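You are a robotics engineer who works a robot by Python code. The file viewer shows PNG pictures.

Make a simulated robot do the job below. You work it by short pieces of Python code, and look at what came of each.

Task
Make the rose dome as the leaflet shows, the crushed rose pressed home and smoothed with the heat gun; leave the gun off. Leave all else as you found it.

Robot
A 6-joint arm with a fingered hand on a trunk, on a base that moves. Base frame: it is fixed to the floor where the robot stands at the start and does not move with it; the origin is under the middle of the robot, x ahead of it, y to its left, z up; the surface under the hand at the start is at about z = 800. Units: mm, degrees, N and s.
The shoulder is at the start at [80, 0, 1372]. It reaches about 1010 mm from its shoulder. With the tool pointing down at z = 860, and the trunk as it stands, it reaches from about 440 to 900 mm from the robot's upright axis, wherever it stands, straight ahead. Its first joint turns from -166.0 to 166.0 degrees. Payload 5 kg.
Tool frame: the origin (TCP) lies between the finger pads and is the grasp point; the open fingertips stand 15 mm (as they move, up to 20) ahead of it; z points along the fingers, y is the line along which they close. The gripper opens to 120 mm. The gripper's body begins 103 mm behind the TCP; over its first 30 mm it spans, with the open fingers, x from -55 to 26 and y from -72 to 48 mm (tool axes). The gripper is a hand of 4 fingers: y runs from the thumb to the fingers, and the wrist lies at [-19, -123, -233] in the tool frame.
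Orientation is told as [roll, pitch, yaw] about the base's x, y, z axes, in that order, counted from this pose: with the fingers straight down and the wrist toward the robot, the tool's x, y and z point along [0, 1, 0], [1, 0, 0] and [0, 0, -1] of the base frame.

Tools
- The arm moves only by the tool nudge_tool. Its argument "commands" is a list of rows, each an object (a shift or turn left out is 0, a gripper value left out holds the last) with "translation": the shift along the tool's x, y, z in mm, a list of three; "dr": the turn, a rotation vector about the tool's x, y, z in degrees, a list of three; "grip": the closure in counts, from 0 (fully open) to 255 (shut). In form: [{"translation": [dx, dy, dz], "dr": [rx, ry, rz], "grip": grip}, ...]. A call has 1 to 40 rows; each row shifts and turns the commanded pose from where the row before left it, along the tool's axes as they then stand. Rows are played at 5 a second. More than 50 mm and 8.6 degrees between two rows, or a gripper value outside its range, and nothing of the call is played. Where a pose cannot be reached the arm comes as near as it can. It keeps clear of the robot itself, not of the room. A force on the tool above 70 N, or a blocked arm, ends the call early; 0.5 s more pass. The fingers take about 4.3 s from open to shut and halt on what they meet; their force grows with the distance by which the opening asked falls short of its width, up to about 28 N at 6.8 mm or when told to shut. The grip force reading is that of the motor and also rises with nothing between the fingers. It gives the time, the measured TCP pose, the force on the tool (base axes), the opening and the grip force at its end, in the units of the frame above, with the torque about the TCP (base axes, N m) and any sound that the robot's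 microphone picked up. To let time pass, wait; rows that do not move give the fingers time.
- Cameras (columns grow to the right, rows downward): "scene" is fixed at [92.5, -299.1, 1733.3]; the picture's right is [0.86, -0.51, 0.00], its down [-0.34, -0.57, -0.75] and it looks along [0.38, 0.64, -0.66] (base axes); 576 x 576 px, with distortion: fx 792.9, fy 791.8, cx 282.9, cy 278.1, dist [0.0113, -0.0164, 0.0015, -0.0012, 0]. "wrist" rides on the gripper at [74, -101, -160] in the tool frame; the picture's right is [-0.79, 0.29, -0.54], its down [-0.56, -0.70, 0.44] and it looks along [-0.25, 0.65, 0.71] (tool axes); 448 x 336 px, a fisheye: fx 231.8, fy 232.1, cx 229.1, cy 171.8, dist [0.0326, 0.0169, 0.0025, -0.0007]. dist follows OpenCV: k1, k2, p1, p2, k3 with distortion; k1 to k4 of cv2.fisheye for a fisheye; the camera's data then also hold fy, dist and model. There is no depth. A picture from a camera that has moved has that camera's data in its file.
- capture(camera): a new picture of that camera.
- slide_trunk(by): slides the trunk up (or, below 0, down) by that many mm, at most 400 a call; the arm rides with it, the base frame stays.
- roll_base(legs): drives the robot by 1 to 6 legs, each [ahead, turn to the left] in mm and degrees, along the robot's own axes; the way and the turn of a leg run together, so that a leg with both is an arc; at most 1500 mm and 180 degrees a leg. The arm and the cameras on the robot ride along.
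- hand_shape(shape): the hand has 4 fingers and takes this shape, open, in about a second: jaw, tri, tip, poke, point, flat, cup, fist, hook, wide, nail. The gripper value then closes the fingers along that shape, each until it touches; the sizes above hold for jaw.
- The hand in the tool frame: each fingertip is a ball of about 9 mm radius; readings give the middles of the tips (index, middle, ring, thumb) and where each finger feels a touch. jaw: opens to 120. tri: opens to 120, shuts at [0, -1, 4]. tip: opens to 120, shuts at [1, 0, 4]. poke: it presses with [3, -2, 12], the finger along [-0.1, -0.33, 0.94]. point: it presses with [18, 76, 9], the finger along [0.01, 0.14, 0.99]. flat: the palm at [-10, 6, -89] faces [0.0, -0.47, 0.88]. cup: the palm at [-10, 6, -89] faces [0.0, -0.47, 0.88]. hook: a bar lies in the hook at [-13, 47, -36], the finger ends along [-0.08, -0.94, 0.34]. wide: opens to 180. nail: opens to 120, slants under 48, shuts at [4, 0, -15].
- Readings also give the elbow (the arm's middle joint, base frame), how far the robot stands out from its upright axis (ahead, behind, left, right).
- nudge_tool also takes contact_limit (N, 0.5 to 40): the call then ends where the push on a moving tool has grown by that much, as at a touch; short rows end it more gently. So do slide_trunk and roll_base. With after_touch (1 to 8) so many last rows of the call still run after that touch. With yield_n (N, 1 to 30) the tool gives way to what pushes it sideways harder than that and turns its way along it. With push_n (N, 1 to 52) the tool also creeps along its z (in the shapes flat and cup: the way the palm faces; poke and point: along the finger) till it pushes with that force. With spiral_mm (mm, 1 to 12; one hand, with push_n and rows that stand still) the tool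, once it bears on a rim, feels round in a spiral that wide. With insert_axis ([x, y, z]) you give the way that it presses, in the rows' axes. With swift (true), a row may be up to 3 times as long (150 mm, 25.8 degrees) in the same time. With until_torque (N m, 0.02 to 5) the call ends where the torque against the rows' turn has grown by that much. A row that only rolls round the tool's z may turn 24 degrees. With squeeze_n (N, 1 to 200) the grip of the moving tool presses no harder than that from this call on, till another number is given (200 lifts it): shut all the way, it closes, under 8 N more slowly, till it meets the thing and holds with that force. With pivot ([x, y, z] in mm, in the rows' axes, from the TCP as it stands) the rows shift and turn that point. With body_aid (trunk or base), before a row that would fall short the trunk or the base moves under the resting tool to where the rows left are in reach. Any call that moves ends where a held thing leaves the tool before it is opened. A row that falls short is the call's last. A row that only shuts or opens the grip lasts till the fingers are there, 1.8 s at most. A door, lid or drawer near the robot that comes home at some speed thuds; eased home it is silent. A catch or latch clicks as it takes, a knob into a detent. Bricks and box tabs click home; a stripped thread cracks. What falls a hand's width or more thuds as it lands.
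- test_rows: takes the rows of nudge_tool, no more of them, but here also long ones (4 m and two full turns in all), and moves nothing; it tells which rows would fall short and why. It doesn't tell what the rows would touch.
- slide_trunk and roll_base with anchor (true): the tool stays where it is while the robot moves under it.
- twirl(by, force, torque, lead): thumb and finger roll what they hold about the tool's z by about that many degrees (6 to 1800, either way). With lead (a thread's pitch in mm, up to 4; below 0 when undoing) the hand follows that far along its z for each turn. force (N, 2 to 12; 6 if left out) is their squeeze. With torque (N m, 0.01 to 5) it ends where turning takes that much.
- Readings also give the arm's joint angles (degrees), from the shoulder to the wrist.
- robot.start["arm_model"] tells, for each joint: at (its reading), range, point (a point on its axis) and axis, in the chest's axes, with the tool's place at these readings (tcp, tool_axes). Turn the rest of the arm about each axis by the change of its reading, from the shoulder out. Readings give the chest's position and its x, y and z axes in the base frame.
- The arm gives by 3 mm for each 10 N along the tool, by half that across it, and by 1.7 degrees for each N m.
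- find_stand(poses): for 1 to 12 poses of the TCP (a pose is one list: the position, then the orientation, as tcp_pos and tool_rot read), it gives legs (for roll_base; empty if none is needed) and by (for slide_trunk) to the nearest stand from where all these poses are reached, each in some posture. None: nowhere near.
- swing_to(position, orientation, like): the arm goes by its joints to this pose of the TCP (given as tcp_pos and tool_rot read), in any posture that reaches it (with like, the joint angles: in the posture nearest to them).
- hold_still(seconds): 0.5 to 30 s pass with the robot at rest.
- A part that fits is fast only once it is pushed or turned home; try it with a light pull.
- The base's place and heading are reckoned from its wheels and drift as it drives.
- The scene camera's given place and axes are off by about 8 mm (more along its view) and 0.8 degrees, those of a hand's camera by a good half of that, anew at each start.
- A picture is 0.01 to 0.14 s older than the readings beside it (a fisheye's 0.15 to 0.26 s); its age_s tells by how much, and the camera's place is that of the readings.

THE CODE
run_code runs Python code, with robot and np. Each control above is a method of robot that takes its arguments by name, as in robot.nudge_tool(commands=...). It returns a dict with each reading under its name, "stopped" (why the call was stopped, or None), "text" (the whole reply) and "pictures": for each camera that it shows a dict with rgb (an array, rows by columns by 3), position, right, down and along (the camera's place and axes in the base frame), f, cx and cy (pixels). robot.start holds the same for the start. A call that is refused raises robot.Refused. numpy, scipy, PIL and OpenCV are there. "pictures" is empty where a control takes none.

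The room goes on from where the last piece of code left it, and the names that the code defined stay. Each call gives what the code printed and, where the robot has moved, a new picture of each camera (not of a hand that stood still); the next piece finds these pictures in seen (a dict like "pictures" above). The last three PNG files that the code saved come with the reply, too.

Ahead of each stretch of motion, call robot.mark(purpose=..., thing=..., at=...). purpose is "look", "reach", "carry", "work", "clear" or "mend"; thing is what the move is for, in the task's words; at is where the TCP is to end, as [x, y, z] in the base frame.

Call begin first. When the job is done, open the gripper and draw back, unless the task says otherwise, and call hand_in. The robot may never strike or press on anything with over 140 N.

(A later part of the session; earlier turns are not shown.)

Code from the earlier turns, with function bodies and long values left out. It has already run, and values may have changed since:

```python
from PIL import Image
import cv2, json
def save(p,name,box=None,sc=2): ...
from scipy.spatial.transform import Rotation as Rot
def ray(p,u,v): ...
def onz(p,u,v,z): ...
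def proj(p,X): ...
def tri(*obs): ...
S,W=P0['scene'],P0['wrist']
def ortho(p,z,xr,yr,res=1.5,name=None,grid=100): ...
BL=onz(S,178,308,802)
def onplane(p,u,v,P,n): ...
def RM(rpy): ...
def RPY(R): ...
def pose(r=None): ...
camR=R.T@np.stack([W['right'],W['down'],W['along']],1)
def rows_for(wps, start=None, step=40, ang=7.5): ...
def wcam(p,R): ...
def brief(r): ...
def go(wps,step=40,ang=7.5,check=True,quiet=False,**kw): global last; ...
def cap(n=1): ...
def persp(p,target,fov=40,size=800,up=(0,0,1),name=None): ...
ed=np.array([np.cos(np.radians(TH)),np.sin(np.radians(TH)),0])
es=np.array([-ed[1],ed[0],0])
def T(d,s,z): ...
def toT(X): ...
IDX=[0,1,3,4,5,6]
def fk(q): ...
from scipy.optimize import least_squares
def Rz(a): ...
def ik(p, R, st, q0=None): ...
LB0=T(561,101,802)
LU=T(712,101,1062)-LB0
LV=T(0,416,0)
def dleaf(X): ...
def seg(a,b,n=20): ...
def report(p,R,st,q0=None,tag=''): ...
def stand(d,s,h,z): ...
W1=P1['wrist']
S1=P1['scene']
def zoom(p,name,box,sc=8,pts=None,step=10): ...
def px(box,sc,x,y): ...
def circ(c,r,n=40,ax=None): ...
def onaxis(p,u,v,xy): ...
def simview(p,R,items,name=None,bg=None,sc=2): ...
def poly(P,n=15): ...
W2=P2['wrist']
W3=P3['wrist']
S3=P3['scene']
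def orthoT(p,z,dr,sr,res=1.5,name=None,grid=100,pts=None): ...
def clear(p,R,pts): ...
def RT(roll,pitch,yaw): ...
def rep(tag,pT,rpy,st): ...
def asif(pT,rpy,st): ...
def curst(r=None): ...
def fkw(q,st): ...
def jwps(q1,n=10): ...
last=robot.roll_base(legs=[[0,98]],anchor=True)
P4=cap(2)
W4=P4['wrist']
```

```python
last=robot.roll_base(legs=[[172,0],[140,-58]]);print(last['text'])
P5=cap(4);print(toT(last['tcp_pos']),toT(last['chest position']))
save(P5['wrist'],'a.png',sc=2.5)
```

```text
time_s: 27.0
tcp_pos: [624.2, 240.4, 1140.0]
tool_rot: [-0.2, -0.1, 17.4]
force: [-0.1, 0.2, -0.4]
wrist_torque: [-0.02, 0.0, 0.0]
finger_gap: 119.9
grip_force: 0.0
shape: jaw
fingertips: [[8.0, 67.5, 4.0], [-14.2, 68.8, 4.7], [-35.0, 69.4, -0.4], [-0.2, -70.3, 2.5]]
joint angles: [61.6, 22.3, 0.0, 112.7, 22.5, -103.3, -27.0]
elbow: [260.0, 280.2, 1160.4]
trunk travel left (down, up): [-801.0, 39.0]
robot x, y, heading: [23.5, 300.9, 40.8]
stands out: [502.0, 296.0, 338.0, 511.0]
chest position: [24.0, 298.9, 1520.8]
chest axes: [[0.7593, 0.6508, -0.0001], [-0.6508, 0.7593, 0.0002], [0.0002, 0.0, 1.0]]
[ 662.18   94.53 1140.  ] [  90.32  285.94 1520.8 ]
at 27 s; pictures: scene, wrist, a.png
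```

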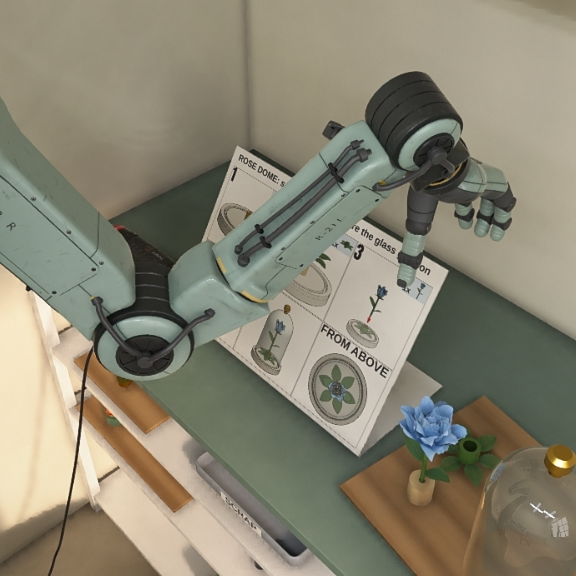

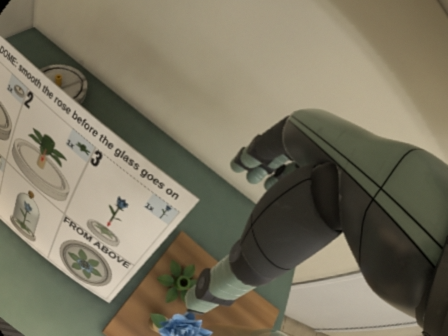

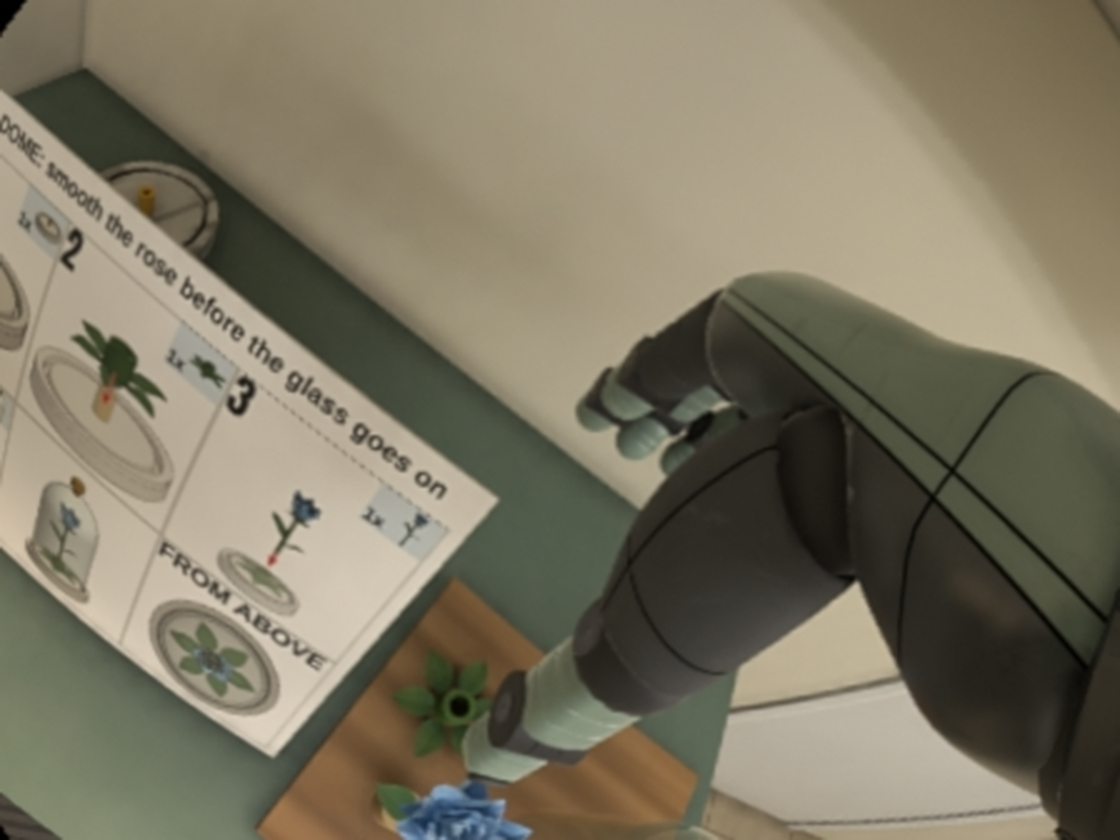

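```python
W5=P5['wrist'];S5=P5['scene']
p,R=pose();print(R.T@(W5['position']-p), Rot.from_matrix((R@camR).T@np.stack([W5['right'],W5['down'],W5['along']],1)).as_rotvec(degrees=True))
print(RM([-0.1,-0.2,-0.1]).T@(W1['position']-[557.9,209.2,1206.3]))
def planeimg(p,O,U,V,nu,nv,res):
    a,b=np.meshgrid(np.arange(nu)*res,np.arange(nv)*res)
    P=O+a.ravel()[:,None]*U+b.ravel()[:,None]*V
    uv=proj(p,P).reshape(nv,nu,2).astype(np.float32)
    return cv2.remap(p['rgb'],uv[...,0],uv[...,1],cv2.INTER_CUBIC),uv
lu=LU/np.linalg.norm(LU);LO=LB0+LU+LV+20*es+20*lu
views=dict(S=S3,W=W,W1=W1,W2=W2,W3=W3,W4=W4,W5=W5)
PI={k:planeimg(v,LO,-es,-lu,460,340,1.0) for k,v in views.items()}
ims=[PI[k][0] for k in views]+[PI['S'][0]*0]*2
Image.fromarray(np.vstack([np.hstack(ims[i:i+3]) for i in(0,3,6)])).save('a.png')
zoom(W5,'b.png',(170,100,320,325),5,pts=np.array([p+R@np.array(t) for t in last['fingertips']]))
```

```text
[  74.45 -101.97 -159.74] [-0.06  0.07  0.06]
[  73.34 -101.37 -160.28]
at 27 s; pictures: a.png, b.png
```

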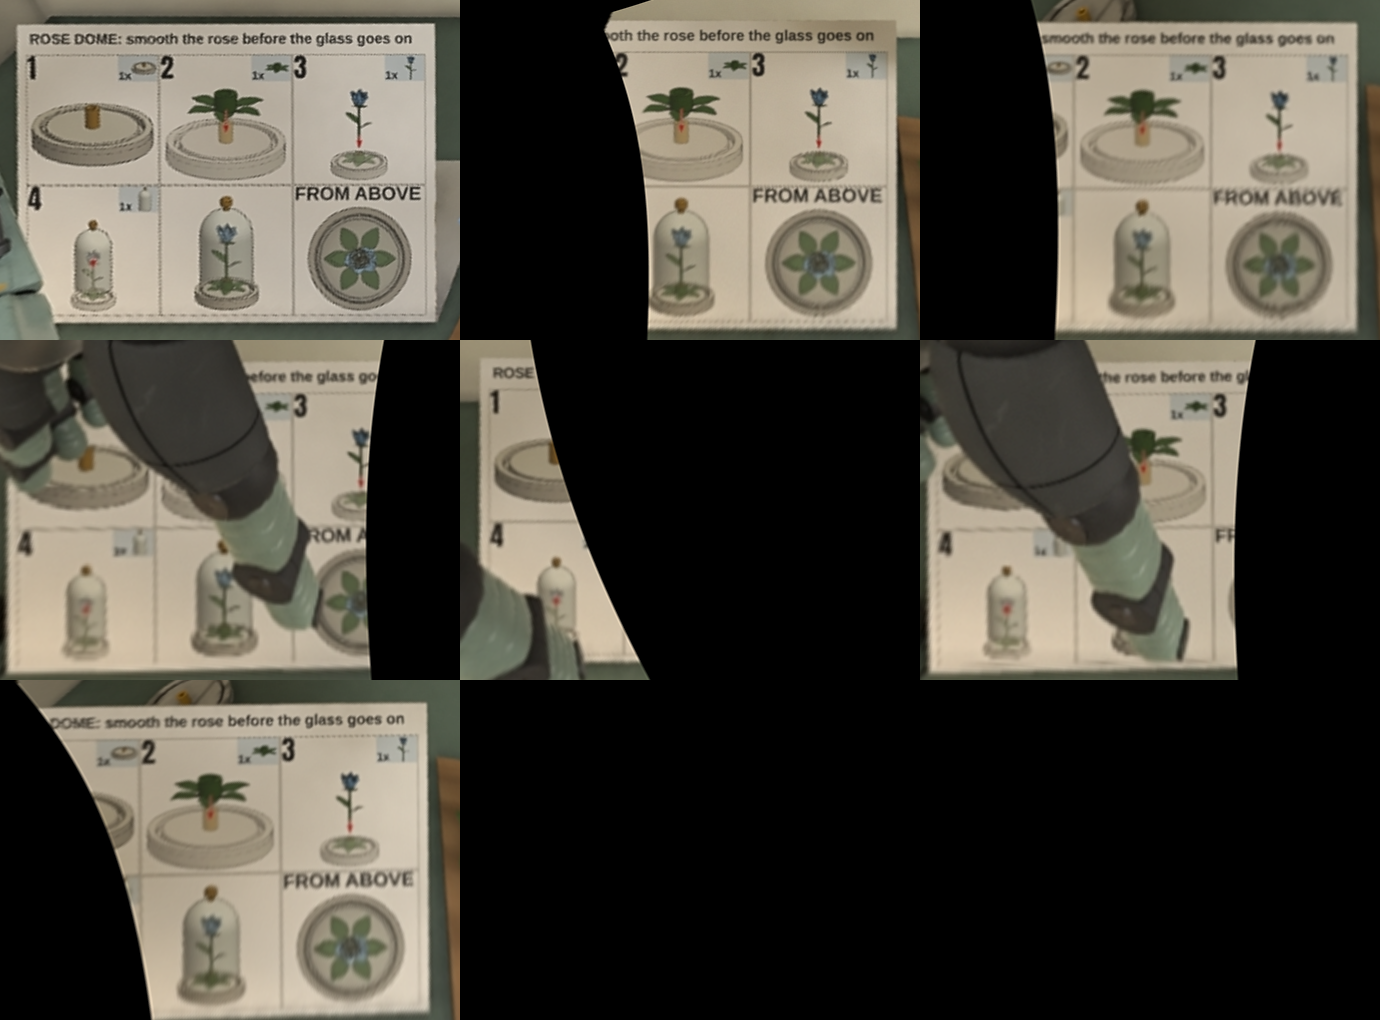

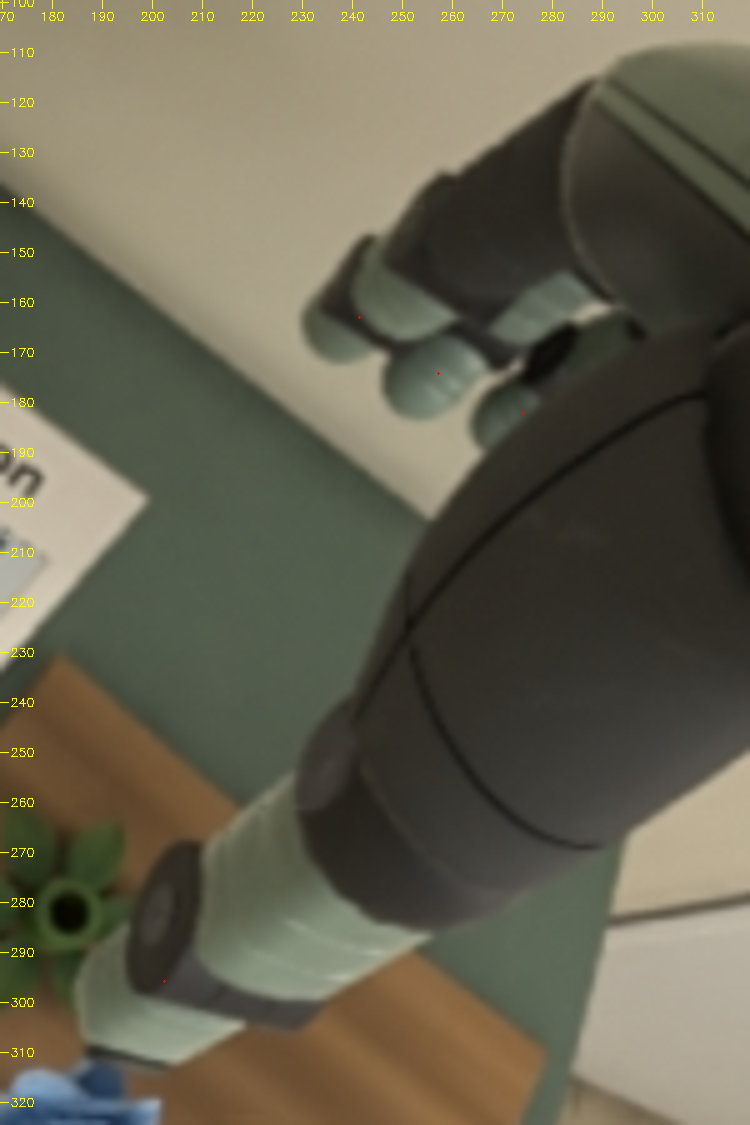

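```python
def gray(im): return cv2.cvtColor(im,cv2.COLOR_RGB2GRAY).astype(np.float32)
ref=cv2.GaussianBlur(gray(PI['S'][0]),(0,0),1.0)
feats=[(45,39),(100,39),(150,39),(215,39),(265,39),(325,39),(385,39),(33,68),(140,70),(167,68),(268,70),(300,68),(402,70),(93,117),(226,105),(226,128),(358,100),(358,160),(35,200),(135,203),(93,228),(93,262),(226,205),(226,235),(226,292),(315,194),(390,194),(359,259),(93,295)]
def handmask():
    m=np.zeros((336,448),np.uint8)
    cv2.fillPoly(m,[np.array([(226,165),(255,130),(295,104),(340,110),(448,145),(448,336),(400,336),(338,240),(290,275),(232,312),(185,318),(180,295),(205,260),(235,230),(255,190)])],1);return m
HM=handmask()
def match(p,thr=0.75,sr=22):
    im,uv=planeimg(p,LO,-es,-lu,460,340,1.0);g=np.pad(gray(im),40);out={};h=14
    for i,(x,y) in enumerate(feats):
        t=ref[y-h:y+h+1,x-h:x+h+1];w=g[y+40-h-sr:y+40+h+sr+1,x+40-h-sr:x+40+h+sr+1]
        m=cv2.matchTemplate(w,t,cv2.TM_CCOEFF_NORMED);j,k=np.unravel_index(m.argmax(),m.shape)
        if m[j,k]<thr or min(j,k)==0 or max(j,k)==2*sr: continue
        dx=(m[j,k-1]-m[j,k+1])/(2*(m[j,k-1]-2*m[j,k]+m[j,k+1]));dy=(m[j-1,k]-m[j+1,k])/(2*(m[j-1,k]-2*m[j,k]+m[j+1,k]))
        X,Y=x+k-sr+dx,y+j-sr+dy
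        c=proj(p,[LO-(X+a)*es-(Y+b)*lu for a in(0,-h,h) for b in(0,-h,h)])
        if (c<1).any() or (c[:,0]>446).any() or (c[:,1]>334).any() or HM[c[:,1].astype(int),c[:,0].astype(int)].any(): continue
        out['f%d'%i]=tuple(c[0])
    return out
OBS={'S':{'f%d'%i:tuple(proj(S3,LO-x*es-y*lu)[0]) for i,(x,y) in enumerate(feats)}}
for k in views:
    if k!='S': OBS[k]=match(views[k]);print(k,len(OBS[k]))
OBS['S'].update(collar=(469.5,445.4),tray2=(483.8,395),tray1=(339,486));OBS['W'].update(collar=(207,230.2),tray2=(189.5,179.5),tray1=(138,307));OBS['W1'].update(collar=(178.4,244.7),post=(23,94),tray2=(166,203.5),tray1=(125,303));OBS['W5'].update(collar=(183.3,282),tray2=(181.7,230.5),post=(58.3,76.5))
GRP=dict(W=0,W1=0,W2=0,W3=0,W4=1,W5=2)
TIPS=[([8.0,67.5,4.0],(237.3,164.8)),([-14.2,68.8,4.7],(253,176.3))]
camT=np.array([74,-101.3,-159.8])
def Mof(p): return np.stack([p['right'],p['down'],p['along']],1)
def setpose(p,o,M): d=dict(p);d.update(position=o,right=M[:,0],down=M[:,1],along=M[:,2]);return d
def corr(p,x,g=2):
    M=Mof(p);u,_,vt=np.linalg.svd(M);M=u@vt
    if p['model']=='fisheye':
        o=p['position']+M@x[0:3];M=M@Rot.from_rotvec(x[3:6],degrees=True).as_matrix()
        if g<2:
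            a=x[12+3*g:15+3*g];C=Rz(a[2]);o=C@o+[a[0],a[1],0];M=C@M
    else:
        o=p['position']+M@x[6:9];M=M@Rot.from_rotvec(x[9:12],degrees=True).as_matrix()
        a=x[12:15];C=Rz(a[2]);o=C@o+[a[0],a[1],0];M=C@M
    return setpose(p,o,M)
def BA():
    global XC,PTS
    names=[n for n in sorted({n for o in OBS.values() for n in o}) if sum(n in o for o in OBS.values())>1]
    X0=np.array([tri(*[(views[k],*o[n]) for k,o in OBS.items() if n in o])[0] for n in names])
    wk=[k for k in OBS if k!='S'];nb=18+6*len(wk)
    def f(x,det=False):
        X=x[nb:].reshape(-1,3);res=[x[0:3]/4,x[3:6]/.4,x[6:9]/8,x[9:12]/.7,x[12:18]/np.array([10,10,1.5]*2),x[18:nb]/np.array(([.5]*3+[.07]*3)*len(wk))]
        for k,o in OBS.items():
            c=corr(views[k],x,GRP.get(k,2))
            if k!='S':
                a=x[18+6*wk.index(k):][:6];c=setpose(c,c['position']+a[:3],Mof(c)@Rot.from_rotvec(a[3:],degrees=True).as_matrix())
            ii=[i for i,n in enumerate(names) if n in o]
            if not ii: continue
            e=proj(c,X[ii])-np.array([o[names[i]] for i in ii]);res.append(e.ravel()/.3)
            if det:print(k,len(ii),'rms %.2f'%np.sqrt((e**2).mean()),a if k!='S' else '')
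        c=corr(wcam(np.zeros(3),np.eye(3)),x);e=proj(c,[t[0] for t in TIPS])-np.array([t[1] for t in TIPS]);res.append(e.ravel()/.7)
        if det:print('tips',e)
        return np.concatenate(res)
    s_=least_squares(f,np.r_[np.zeros(nb),X0.ravel()],loss='soft_l1',x_scale='jac');f(s_.x,True)
    XC=s_.x[:18];PTS=dict(zip(names,s_.x[nb:].reshape(-1,3)));sd=np.sqrt(np.diag(np.linalg.inv(s_.jac.T@s_.jac)))
    print(XC,sd[:18],sep='\n')
    for i,n in enumerate(names):
        if n[0]!='f' or n in('f0','f6','f27','f28'):print(n,toT(PTS[n]),sd[nb+3*i:nb+3*i+3])
BA()
```

```text
W 17
W1 19
W2 8
W3 2
W4 8
W5 20
S 30 rms 0.11 
W 20 rms 0.09 [-0.07 -0.22 -0.01 -0.02 -0.02  0.01]
W1 23 rms 0.18 [-0.13  0.3   0.08  0.05 -0.03 -0.03]
W2 8 rms 0.14 [ 0.23 -0.06 -0.4  -0.02  0.05  0.05]
W3 2 rms 0.13 [-0.03  0.02  0.02  0.   -0.   -0.  ]
W4 8 rms 0.03 [-0.    0.    0.03  0.    0.    0.  ]
W5 23 rms 0.07 [-0.   -0.    0.17 -0.02  0.01 -0.02]
tips [[ 0.05 -0.03]
 [-0.06 -0.55]]
[  3.51  -0.28  -4.74   0.24   0.06  -0.07   9.9   -6.27 -15.19   0.01
  -0.68  -0.03   2.57  -1.52   0.89  -0.66   1.63   0.4 ]
[0.87 1.09 1.57 0.22 0.17 0.15 5.16 4.5  4.78 0.22 0.28 0.2  1.16 1.59
 0.13 2.68 2.97 0.25]
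collar [668.3    3.14 839.82] [1.85 1.27 3.49]
f0 [ 676.    483.27 1073.27] [3.88 4.43 3.95]
f27 [585.99 184.54 866.77] [1.51 0.96 3.31]
f28 [562.45 453.14 834.61] [2.4  2.84 4.34]
f6 [ 697.3   159.3  1058.22] [1.89 0.87 2.2 ]
post [868.68 541.65 849.68] [ 6.84 10.8  12.25]
tray1 [502.05  90.27 812.49] [1.37 1.07 3.65]
tray2 [774.54  54.97 816.59] [2.64 1.41 3.91]
at 27 s; pictures: none, as the robot has not moved
```

```python
def C_(p,g=2): return corr(p,XC,g)
def upd():
    global LB0c,LUc,LVc,ROSE,KNOB,Sc
    Sc=C_(S3)
    F=np.array([PTS['f%d'%i] for i in range(len(feats)) if 'f%d'%i in PTS]);c=F.mean(0);n=np.linalg.svd(F-c)[2][2]
    br=onplane(Sc,359,455.5,c,n);tr=onplane(Sc,448.5,269.5,c,n);tl=onplane(Sc,237,146,c,n)
    LB0c,LUc,LVc=br,tr-br,tl-tr
    print('leaflet',toT(br),toT(tr),toT(tl),np.linalg.norm(LUc),np.linalg.norm(LVc))
    zt=(PTS['tray1'][2]+PTS['tray2'][2])/2
    ROSE=onz(Sc,419.7,494.8,zt);KNOB=tri((Sc,560,458),(C_(W,0),362,280),(C_(W1,0),289,291))[0];print('rose',toT(ROSE),'knob',toT(KNOB))
upd()
def dleaf(X):
    X=np.atleast_2d(X)-LB0c;a=np.clip(X@LUc/(LUc@LUc),0,1);b=np.clip(X@LVc/(LVc@LVc),0,1)
    return np.linalg.norm(X-a[:,None]*LUc-b[:,None]*LVc,axis=1)
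def handsph(gap):
    y=gap/2+9;o=[]
    def ch(P,n):
        for a,b in zip(P[:-1],P[1:]):
            for q in seg(np.array(a,float),np.array(b,float),4):o.append((n,q))
    for x in(9,-14,-37):
        ch([(x,y,6,9),(x*1.1,y*.85+20,-22,10),(x*1.2,y*.45+45,-50,11),(x*1.25,36,-92,14)],'finger');ch([(x*1.25,36,-92,14),(x*1.1,-45,-148,18)],'palm')
    ch([(0,-y,4,9),(2,-y*.8-14,-35,11),(4,-y*.5-28,-70,14),(6,-y*.2-38,-115,19)],'thumb')
    ch([(-19.5,-60,-161,28),(-19.5,-81,-177,30),(-19,-123,-233,28)],'flange');ch([(5,-85,-180,6),(78,-108,-168,6)],'stalk');o.append(('cam',np.array([77,-108,-170,14.])))
    return [n for n,_ in o],np.array([q for _,q in o])
def dcyl(X,c,r,z0,z1): return np.hypot(np.maximum(0,np.linalg.norm(X[:,:2]-c[:2],axis=1)-r),np.maximum(0,np.maximum(z0-X[:,2],X[:,2]-z1)))
def dcap(X,a,b,r):
    t=np.clip((X-a)@(b-a)/((b-a)@(b-a)),0,1);return np.linalg.norm(X-a-t[:,None]*(b-a),axis=1)-r
OB=dict(leaflet=lambda X:dleaf(X),shelf=lambda X:np.hypot(np.maximum(0,725-X@ed),np.maximum(0,1432-X[:,2])),wallL=lambda X:815-X@es,wallB=lambda X:975-X@ed,
 table=lambda X:np.hypot(np.maximum(0,408-X@ed),np.maximum(0,X[:,2]-803)),
 bloom=lambda X:np.minimum(dcyl(X,ROSE,44,ROSE[2]+138,ROSE[2]+172),dcyl(X,ROSE,22,ROSE[2]+118,ROSE[2]+150)),
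 dome=lambda X:np.minimum(dcap(X,KNOB-[0,0,240],KNOB-[0,0,88],62),dcyl(X,KNOB,15,KNOB[2]-30,KNOB[2]+8)))
def check(wps,gap=60,st=None,start=None,q0=None,held=None,skip=(),show=True,lim=45):
    st=st or curst();p,R=start or pose();q=np.array(last['joint angles']) if q0 is None else q0
    nm,H=handsph(gap)
    if held is not None: nm=nm+['held']*len(held);H=np.vstack([H,held])
    for w in wps:
        p1=np.array(w[0],float);R1=w[1] if w[1] is not None else R;rv=Rot.from_matrix(R.T@R1).as_rotvec()
        n=int(max(1,np.ceil(np.linalg.norm(p1-p)/25),np.ceil(np.degrees(np.linalg.norm(rv))/8)));best={};em=0
        for t in np.linspace(0,1,n+1)[1:]:
            pi=p+(p1-p)*t;Ri=R@Rot.from_rotvec(rv*t).as_matrix();q,e,pts=ik(pi,Ri,st,q);em=max(em,e)
            X=np.vstack([pi+H[:,:3]@Ri.T,seg(pts[2],pts[4],14),seg(pts[1],pts[2],8)]);r=np.r_[H[:,3],[48]*14,[58]*8];N=nm+['fore']*14+['upper']*8
            for k,fn in OB.items():
                if k in skip: continue
                d=fn(X)-r;i=d.argmin()
                if k not in best or d[i]<best[k][0]:best[k]=(round(d[i]),N[i])
        if show:print(toT(p1).round(),'q',q[IDX].round(),'err %.0f'%em,{k:v for k,v in best.items() if v[0]<lim})
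        p,R=p1,R1
    return q
st=curst();st2=st[:3]+[1330]
for roll,yaw in[(-22,-8),(-25,-5),(-25,0),(-20,-15),(-28,0)]:
    print(roll,yaw);Rg=RT(roll,0,yaw)
    check([(T(700,0,1130),Rg)])
    check([(T(700,0,940),Rg),(T(672,0,870),Rg),(T(668,7,834),Rg),(T(680,0,880),Rg),(T(780,0,1000),Rg),(T(850,150,1060),Rg),(T(870,540,1030),RT(roll,0,-15)),(T(870,540,843),RT(roll,0,-15))],st=st2,start=(T(700,0,1130),Rg),gap=50)
```

```text
leaflet [561.36 110.06 806.35] [ 707.54  110.71 1071.94] [ 691.11  521.39 1075.94] 303.1588469082162 411.0237627030381
rose [571.37   6.74 814.54] knob [ 569.92 -149.4  1059.5 ]
-22 -8
[ 700.   -0. 1130.] q [ 57.  24. 106.  -4. -88. -30.] err 0 {}
[700.  -0. 940.] q [ 57.  24. 106.  -4. -88. -30.] err 0 {'leaflet': (35, 'palm'), 'bloom': (35, 'thumb')}
[672.  -0. 870.] q [ 58.  17. 105.  -3. -79. -31.] err 0 {'leaflet': (32, 'palm'), 'bloom': (12, 'thumb')}
[668.   7. 834.] q [ 58.  14. 102.  -3. -74. -30.] err 0 {'leaflet': (19, 'palm'), 'table': (13, 'finger'), 'bloom': (-6, 'flange')}
[680.  -0. 880.] q [ 58.  18. 104.  -3. -80. -30.] err 0 {'leaflet': (24, 'palm'), 'table': (36, 'finger'), 'bloom': (8, 'flange')}
[ 780.    0. 1000.] q [ 53.  37.  94.  -6. -89. -27.] err 0 {'leaflet': (24, 'palm'), 'bloom': (30, 'thumb')}
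[ 850.  150. 1060.] q [ 36.  45.  90. -17. -96. -16.] err 0 {}
[ 870.  540. 1030.] q [  0.  57.  59. -39. -96.  24.] err 0 {'wallB': (28, 'finger')}
[870. 540. 843.] q [  0.  52.  36. -40. -75.  41.] err 0 {'leaflet': (20, 'fore'), 'wallB': (28, 'finger'), 'table': (22, 'finger')}
-25 -5
[ 700.   -0. 1130.] q [ 56.  23. 106.  -4. -86. -33.] err 0 {}
[700.  -0. 940.] q [ 56.  23. 106.  -4. -86. -33.] err 0 {'leaflet': (29, 'palm'), 'bloom': (34, 'thumb')}
[672.  -0. 870.] q [ 58.  16. 105.  -3. -77. -34.] err 0 {'leaflet': (28, 'palm'), 'bloom': (11, 'thumb')}
[668.   7. 834.] q [ 58.  13. 103.  -3. -72. -34.] err 0 {'leaflet': (15, 'palm'), 'table': (13, 'finger'), 'bloom': (-4, 'flange')}
[680.  -0. 880.] q [ 58.  17. 105.  -3. -78. -34.] err 0 {'leaflet': (21, 'palm'), 'table': (36, 'finger'), 'bloom': (8, 'flange')}
[ 780.    0. 1000.] q [ 52.  36.  95.  -7. -88. -31.] err 0 {'leaflet': (19, 'palm'), 'bloom': (28, 'thumb')}
[ 850.  150. 1060.] q [ 36.  44.  91. -18. -94. -20.] err 0 {'leaflet': (44, 'thumb')}
[ 870.  540. 1030.] q [ -0.  58.  56. -41. -96.  24.] err 0 {'wallB': (28, 'finger')}
[870. 540. 843.] q [ -0.  56.  29. -43. -74.  43.] err 0 {'leaflet': (28, 'fore'), 'wallB': (28, 'finger'), 'table': (22, 'finger')}
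-25 0
[ 700.   -0. 1130.] q [ 58.  23. 107.   1. -86. -38.] err 0 {}
[700.  -0. 940.] q [ 58.  23. 107.   1. -86. -38.] err 0 {'leaflet': (32, 'palm'), 'bloom': (31, 'thumb')}
[672.  -0. 870.] q [ 60.  15. 105.   2. -77. -40.] err 0 {'leaflet': (30, 'palm'), 'bloom': (7, 'thumb')}
[668.   7. 834.] q [ 59.  13. 103.   2. -72. -40.] err 0 {'leaflet': (21, 'palm'), 'table': (13, 'finger'), 'bloom': (-11, 'flange')}
[680.  -0. 880.] q [ 59.  17. 105.   2. -78. -40.] err 0 {'leaflet': (26, 'palm'), 'table': (36, 'finger'), 'bloom': (3, 'flange')}
[ 780.    0. 1000.] q [ 54.  36.  95.  -2. -88. -35.] err 0 {'leaflet': (25, 'palm'), 'bloom': (24, 'thumb')}
[ 850.  150. 1060.] q [ 37.  44.  92. -14. -94. -24.] err 0 {'leaflet': (43, 'thumb')}
[ 870.  540. 1030.] q [ -0.  58.  56. -41. -96.  24.] err 0 {'wallB': (28, 'finger')}
[870. 540. 843.] q [ -0.  56.  29. -43. -74.  43.] err 0 {'leaflet': (28, 'fore'), 'wallB': (28, 'finger'), 'table': (22, 'finger')}
-20 -15
[ 700.   -0. 1130.] q [ 56.  25. 105.  -8. -89. -22.] err 0 {}
[700.  -0. 940.] q [ 56.  25. 105.  -8. -89. -22.] err 0 {'leaflet': (35, 'palm'), 'bloom': (39, 'thumb')}
[672.  -0. 870.] q [ 57.  17. 104.  -7. -80. -23.] err 0 {'leaflet': (29, 'palm'), 'bloom': (16, 'thumb')}
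[668.   7. 834.] q [ 57.  15. 101.  -7. -75. -22.] err 0 {'leaflet': (17, 'palm'), 'table': (13, 'finger'), 'bloom': (-2, 'flange')}
[680.  -0. 880.] q [ 57.  19. 103.  -7. -81. -22.] err 0 {'leaflet': (23, 'palm'), 'table': (36, 'finger'), 'bloom': (12, 'flange')}
[ 780.    0. 1000.] q [ 52.  38.  92. -10. -90. -20.] err 0 {'leaflet': (23, 'cam'), 'bloom': (34, 'thumb')}
[ 850.  150. 1060.] q [ 36.  46.  88. -20. -97.  -9.] err 0 {}
[ 870.  540. 1030.] q [  1.  56.  61. -38. -96.  24.] err 0 {'wallB': (29, 'finger')}
[870. 540. 843.] q [  1.  51.  40. -39. -75.  40.] err 0 {'leaflet': (15, 'fore'), 'wallB': (29, 'finger'), 'table': (22, 'finger')}
-28 0
[ 700.   -0. 1130.] q [ 57.  22. 107.  -2. -84. -39.] err 0 {}
[700.  -0. 940.] q [ 57.  22. 108.  -2. -85. -39.] err 0 {'leaflet': (26, 'palm'), 'bloom': (31, 'thumb')}
[672.  -0. 870.] q [ 58.  14. 106.  -1. -75. -40.] err 0 {'leaflet': (24, 'palm'), 'bloom': (9, 'thumb')}
[668.   7. 834.] q [ 58.  12. 104.  -1. -70. -40.] err 0 {'leaflet': (14, 'palm'), 'table': (12, 'finger'), 'bloom': (-4, 'flange')}
[680.  -0. 880.] q [ 58.  16. 106.  -1. -77. -40.] err 0 {'leaflet': (21, 'palm'), 'table': (35, 'finger'), 'bloom': (6, 'flange')}
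[ 780.    0. 1000.] q [ 53.  35.  96.  -5. -86. -36.] err 0 {'leaflet': (18, 'palm'), 'bloom': (25, 'thumb')}
[ 850.  150. 1060.] q [ 36.  43.  93. -17. -93. -25.] err 0 {'leaflet': (40, 'thumb')}
[ 870.  540. 1030.] q [ -1.  59.  52. -44. -95.  24.] err 0 {'wallB': (27, 'finger')}
[870. 540. 843.] q [ -1.  63.  12. -47. -70.  49.] err 1 {'leaflet': (40, 'fore'), 'wallB': (27, 'finger'), 'table': (21, 'finger')}
at 27 s; pictures: none, as the robot has not moved
```

```python
Rg=RT(-23,4,-13)
robot.mark(purpose='reach',thing='leaf collar of the rose dome',at=T(668,5,834).tolist())
r=go([(T(700,0,1135),Rg,130)])
P6=cap(4)
last=robot.slide_trunk(by=-190,contact_limit=6);print(last['text'])
P7=cap(4)
save(P6['wrist'],'a.png',sc=2.5);save(P7['wrist'],'b.png',sc=2.5);zoom(P7['scene'],'c.png',(340,230,576,520),3.5,step=20)
```

```text
time_s: 28.3
tcp_pos: [682.8, 156.8, 1133.0]
tool_rot: [-23.0, 4.1, 0.1]
force: [-0.3, -0.9, 0.0]
wrist_torque: [-0.02, -0.02, 0.02]
finger_gap: 67.0
grip_force: 0.2
shape: jaw
fingertips: [[7.9, 41.6, 5.2], [-14.7, 42.9, 5.1], [-35.9, 41.0, -0.6], [0.1, -42.7, 3.6]]
joint angles: [54.4, 27.0, 0.0, 102.9, -9.8, -91.8, -26.0]
elbow: [298.4, 295.9, 1175.2]
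joints allow a turn about the tool's z of: [110.0, -60.0]
trunk travel left (down, up): [-801.0, 39.0]
robot x, y, heading: [23.3, 300.8, 40.8]
stands out: [489.0, 296.0, 338.0, 608.0]
chest position: [24.2, 298.8, 1520.8]
chest axes: [[0.759, 0.6511, -0.0004], [-0.6511, 0.759, 0.0003], [0.0005, 0.0, 1.0]]
time_s: 40.6
tcp_pos: [681.5, 157.1, 944.1]
tool_rot: [-23.0, 3.8, 0.2]
force: [-0.6, -0.1, 0.6]
wrist_torque: [0.0, -0.02, 0.01]
finger_gap: 59.0
grip_force: 0.2
shape: jaw
fingertips: [[7.8, 37.4, 5.1], [-13.7, 39.4, 4.8], [-36.4, 39.0, -0.1], [0.3, -39.5, 3.1]]
joint angles: [54.4, 26.9, 0.0, 103.0, -9.8, -91.6, -26.1]
elbow: [295.7, 298.2, 986.5]
trunk travel left (down, up): [-611.0, 229.0]
robot x, y, heading: [23.3, 300.8, 40.8]
stands out: [488.0, 296.0, 338.0, 607.0]
chest position: [23.2, 297.3, 1331.2]
chest axes: [[0.759, 0.6511, 0.0001], [-0.6511, 0.759, 0.0], [0.0, -0.0001, 1.0]]
at 41 s; pictures: scene, wrist, a.png, b.png, c.png
```

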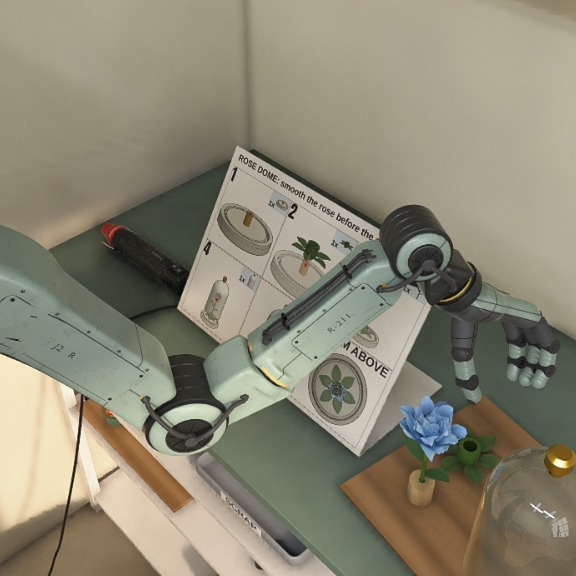

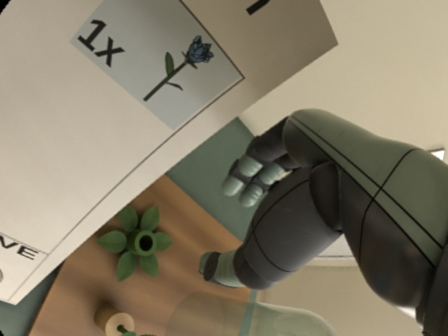

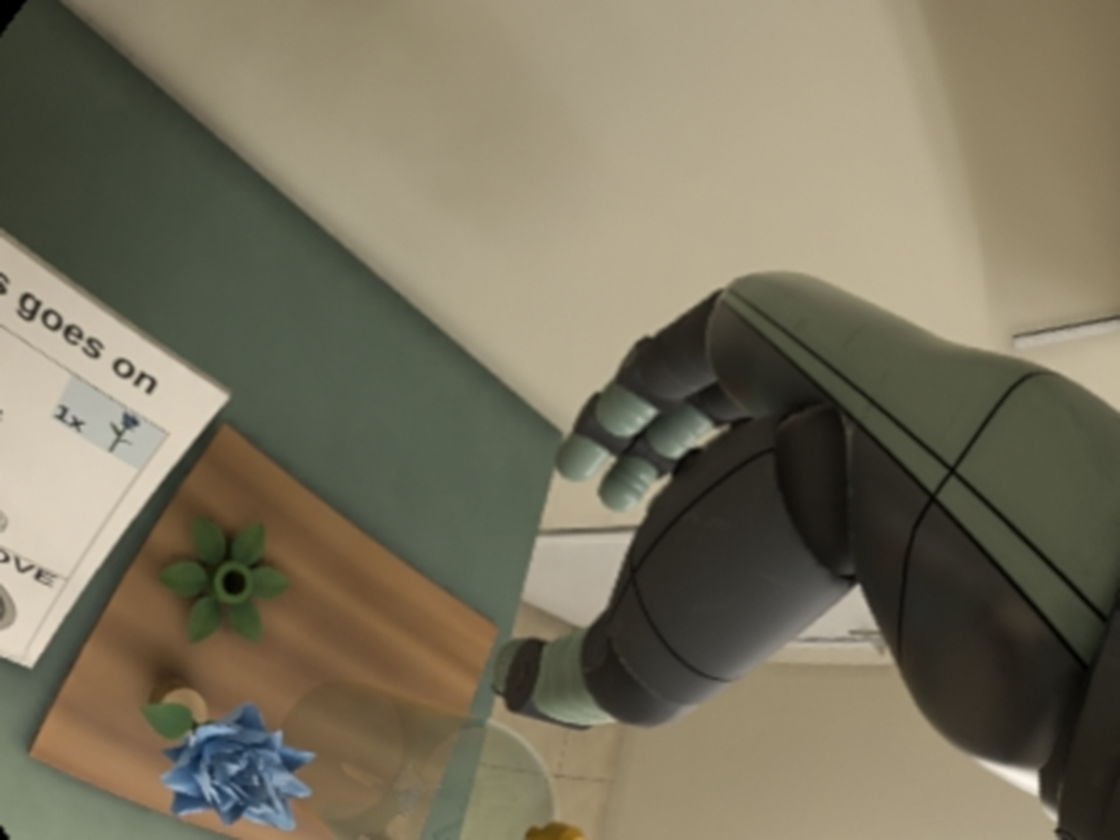

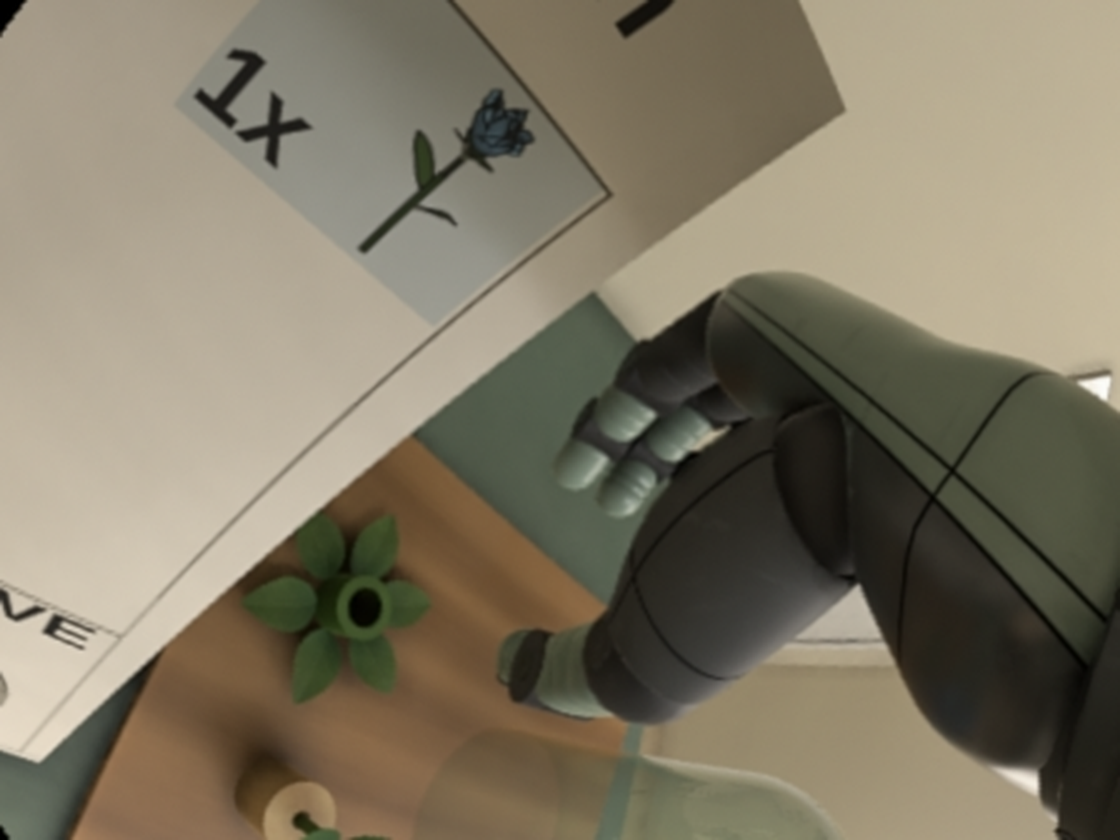

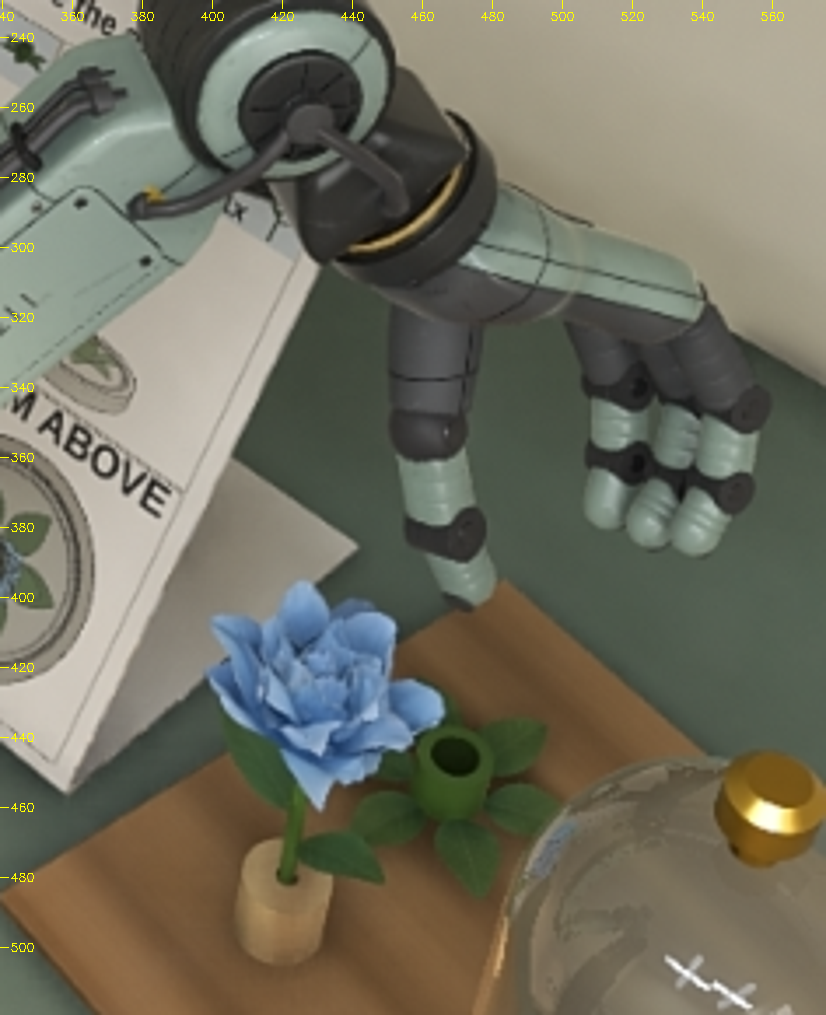

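```python
W6=P6['wrist'];W7=P7['wrist'];S7=P7['scene'];L7=last
zoom(W6,'a.png',(0,150,210,336),5)
zoom(W7,'b.png',(0,165,200,336),5.5)
im,_=planeimg(C_(W7),LB0c+LUc+LVc/np.linalg.norm(LVc)*60-lu*25,-LVc/np.linalg.norm(LVc),-LUc/np.linalg.norm(LUc),900,700,0.06);Image.fromarray(im).save('c.png')
def blob(p,u,v,r=8,dark=True,frac=.5):
    g=gray(p['rgb']);u0,v0=int(round(u)),int(round(v));w=cv2.resize(g[v0-r:v0+r+1,u0-r:u0+r+1],None,fx=8,fy=8,interpolation=cv2.INTER_CUBIC)
    if not dark:w=-w
    c=w.shape[0]//2;lo=w[c-8:c+8,c-8:c+8].min();hi=np.median(np.r_[w[0],w[-1],w[:,0],w[:,-1]])
    n,l=cv2.connectedComponents((w<lo+(hi-lo)*frac).astype(np.uint8));m=l==l[c,c];y,x=np.nonzero(m)
    return u0-r+(x.mean()+.5)/8-.5,v0-r+(y.mean()+.5)/8-.5,np.sqrt(m.sum()/np.pi)/8
print(blob(W6,93,233,6,frac=.35),blob(W7,146,243,9,frac=.35),blob(W5,183,282,6,frac=.35),blob(W1,178,245,5,frac=.35),blob(W,207,230,6,frac=.35),blob(S1,469.5,445.4,9,frac=.35))
```

```text
(np.float64(93.0435734832636), np.float64(232.6175797594142), np.float64(4.361079648376247)) (np.float64(145.44605542880845), np.float64(242.67569091569013), np.float64(6.925340957840873)) (np.float64(183.3326414514145), np.float64(282.22332410824106), np.float64(3.482899771567565)) (np.float64(178.34339353612168), np.float64(244.6493187579214), np.float64(2.8014867715588254)) (np.float64(206.90230762116167), np.float64(230.56185257121717), np.float64(3.666554117873284)) (np.float64(469.642601411539), np.float64(445.7436360833219), np.float64(6.024309140218799))
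at 41 s; pictures: a.png, b.png, c.png
```

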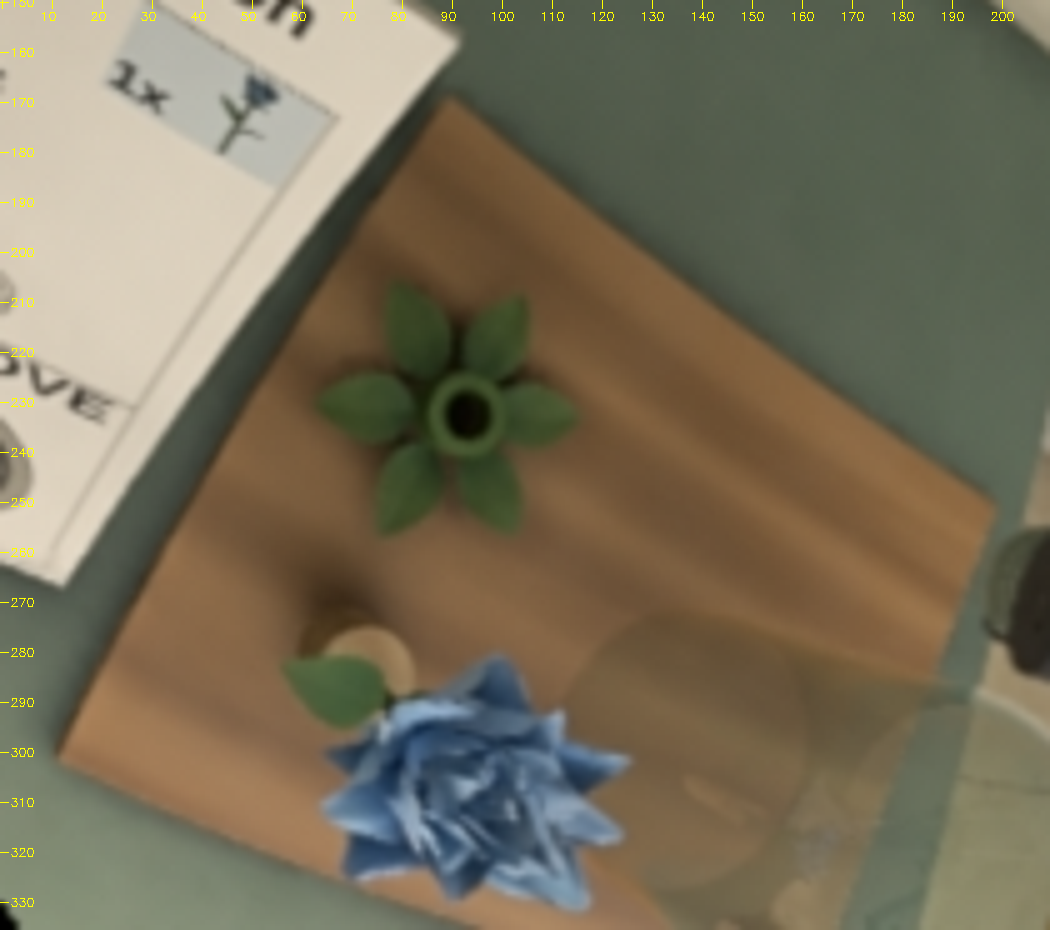

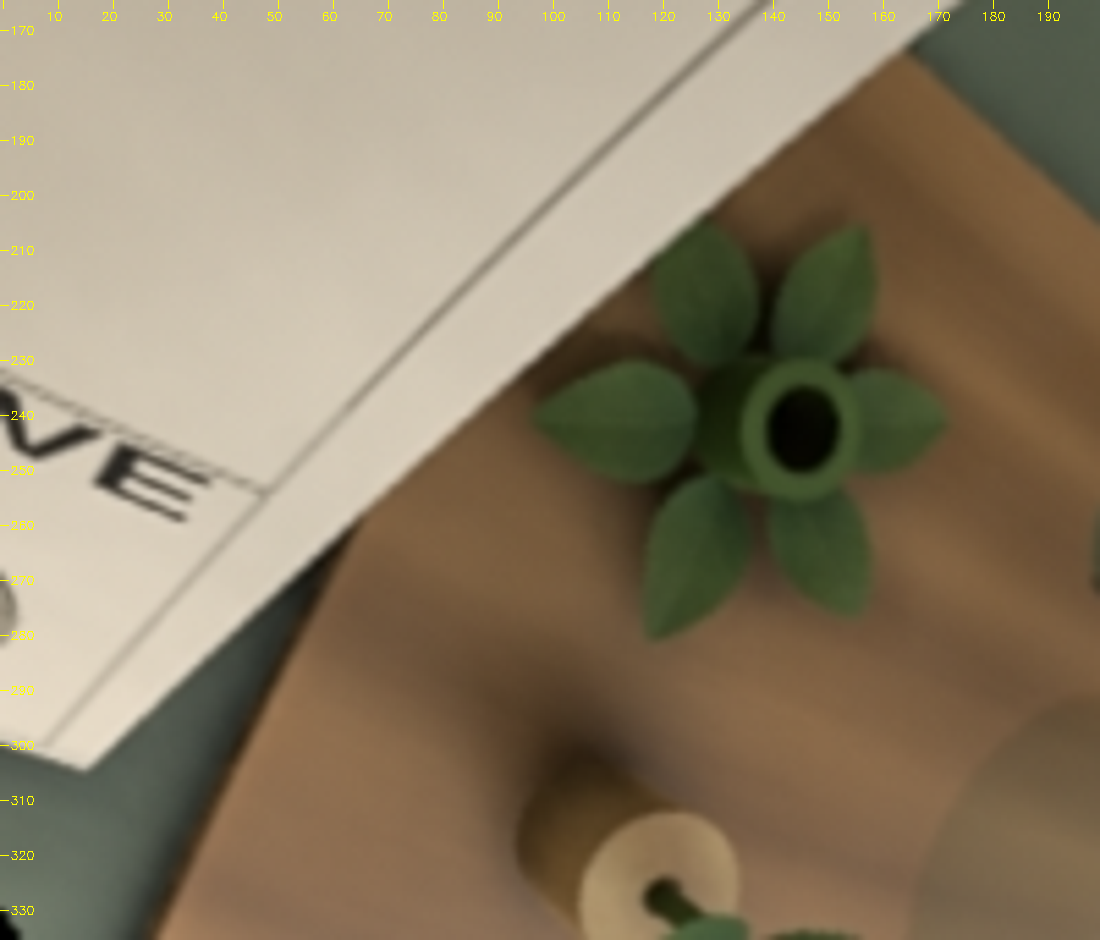

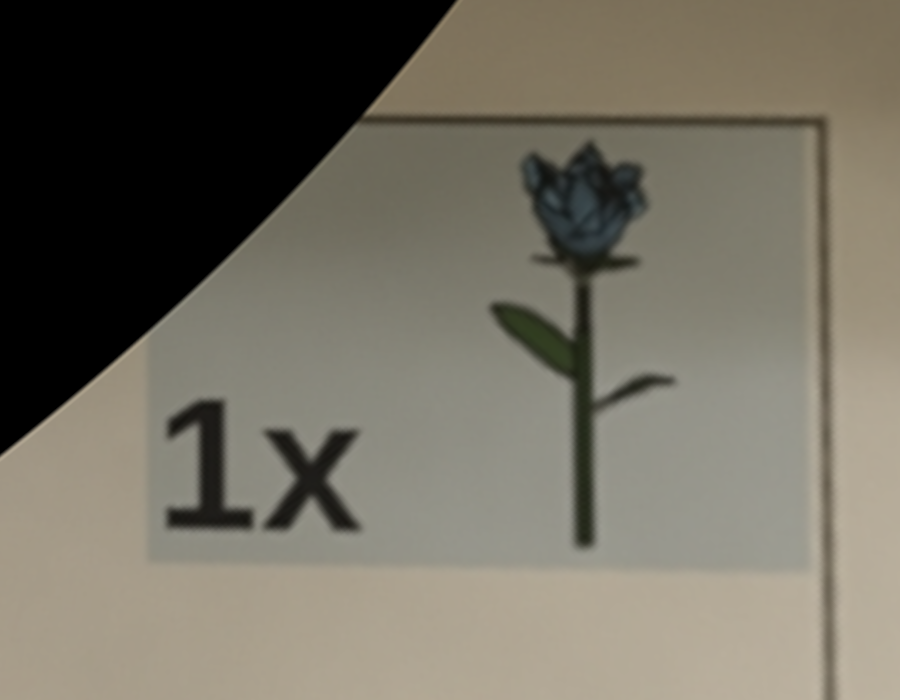

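```python
views.update(W6=W6,W7=W7)
OBS['W6']=match(W6);OBS['W6'].update(collar=(93.04,232.6),tray2=(89,168.3),tray1=(10.7,301.3),TR=(91.8,158.3),BR=(12.5,267),fr=(67,173),fm=(26.5,231.3),tray3=(199,251))
OBS['W7']=dict(collar=(145.4,242.65),TR=(337.7,43.8),BR=(15.3,305),fr=(244,77.3),fm=(48.3,254.2),hole=(119.7,327.8))
OBS['W5'].update(collar=(183.33,282.2),TR=(199.3,199.3),tray3=(278.7,309.5));OBS['S'].update(collar=(469.6,445.7),hole=(421.7,479.7),TR=(448.5,269.5));OBS['W'].update(collar=(206.9,230.5))
BA();upd()
W6c,W7c=C_(W6),C_(W7)
for a,b in[((425.5,395.5),(65,300)),((400,406),(64,311)),((398.5,421),(68,325)),((466,432),(126,302)),((431,461),(117,331)),((452,407),(99,280.5)),((457,442),(124,317)),((402,431),(56,283))]:
    X,e=tri((Sc,*a),(W6c,*b));print(toT(X),e)
for a,b in[((476.5,486),(155.5,277)),((495.5,437),(156.5,205.5)),((440,466),(117.5,281))]:
    X,e=tri((Sc,*a),(W7c,*b));print('leaf',toT(X),e)
p,R=pose();cl=PTS['collar']
zoom(C_(S7),'a.png',(430,340,560,500),6,pts=np.vstack([[p+R@np.array(t) for t in last['fingertips']],circ(cl,15),circ(cl,9.3),circ(cl-[0,0,26],15)]))
zoom(W7c,'b.png',(85,195,185,336),7,pts=np.vstack([circ(cl,15),circ(cl,9.3),circ(cl-[0,0,26],15),circ(PTS['hole'],17),circ(PTS['hole']-[0,0,34],17)]))
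```

```text
S 32 rms 0.11 
W 20 rms 0.16 [-0.17 -0.12 -0.27 -0.01 -0.05  0.  ]
W1 23 rms 0.22 [-0.11  0.47  0.26  0.04 -0.04 -0.03]
W2 8 rms 0.15 [ 0.32 -0.3  -0.4  -0.07  0.08  0.07]
W3 2 rms 0.11 [-0.01  0.05  0.07  0.    0.01 -0.01]
W4 8 rms 0.02 [-0.    0.01  0.01  0.    0.    0.  ]
W5 25 rms 0.07 [-0.61  1.03  0.17  0.01 -0.04  0.  ]
W6 10 rms 0.25 [ 0.46 -0.32 -0.15 -0.03  0.01  0.01]
W7 6 rms 0.08 [ 0.05 -0.21  0.22  0.01  0.04 -0.03]
tips [[ 0.23 -0.12]
 [ 0.23 -0.58]]
[  3.4   -0.5   -2.82   0.19   0.06  -0.03   7.24  -4.17 -18.01   0.06
  -0.5    0.07   1.37   0.7    0.83  -1.98   3.94   0.28]
[0.78 0.96 1.45 0.18 0.14 0.13 4.35 3.96 3.48 0.2  0.24 0.16 1.1  1.48
 0.12 2.72 3.07 0.25]
BR [557.19 109.35 811.18] [1.75 1.35 5.54]
TR [ 707.46  111.48 1069.71] [1.32 0.9  1.28]
collar [669.44   3.45 835.24] [1.24 1.15 2.23]
f0 [ 680.18  488.36 1069.18] [3.89 4.12 3.92]
f27 [586.82 186.18 863.49] [1.34 0.93 2.35]
f28 [563.8  455.49 832.08] [2.23 2.43 3.63]
f6 [ 698.63  160.58 1055.81] [1.46 0.91 1.56]
hole [570.33   8.68 846.12] [1.08 1.14 2.07]
post [867.78 540.65 851.33] [ 6.58 10.61 11.91]
tray1 [501.7   91.93 809.34] [1.21 1.04 2.49]
tray2 [777.49  56.02 811.04] [1.92 1.26 2.86]
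tray3 [ 729.37 -281.09  819.78] [4.43 7.59 8.73]
leaflet [561.26 111.12 803.59] [ 708.67  111.72 1069.45] [ 693.83  524.49 1073.65] 303.9887595367361 413.0543958560063
rose [571.78   7.92 810.19] knob [ 569.86 -149.19 1056.9 ]
[579.73  46.06 978.8 ] [13.1, 13.1]
[557.15  50.94 971.8 ] [0.7, 0.7]
[540.45  38.98 967.7 ] [1.4, 1.4]
[587.77 -28.84 969.2 ] [0.4, 0.4]
[536.62 -28.17 959.1 ] [7.2, 7.2]
[607.74  12.54 961.8 ] [4.4, 4.4]
[566.64 -31.48 971.1 ] [0.4, 0.4]
[574.31  53.26 904.2 ] [0.1, 0.1]
leaf [635.09 -37.66 817.3 ] [0.1, 0.1]
leaf [722.94  -5.   815.6 ] [0.0, 0.0]
leaf [618.05  14.99 823.9 ] [1.8, 1.8]
at 41 s; pictures: a.png, b.png
```

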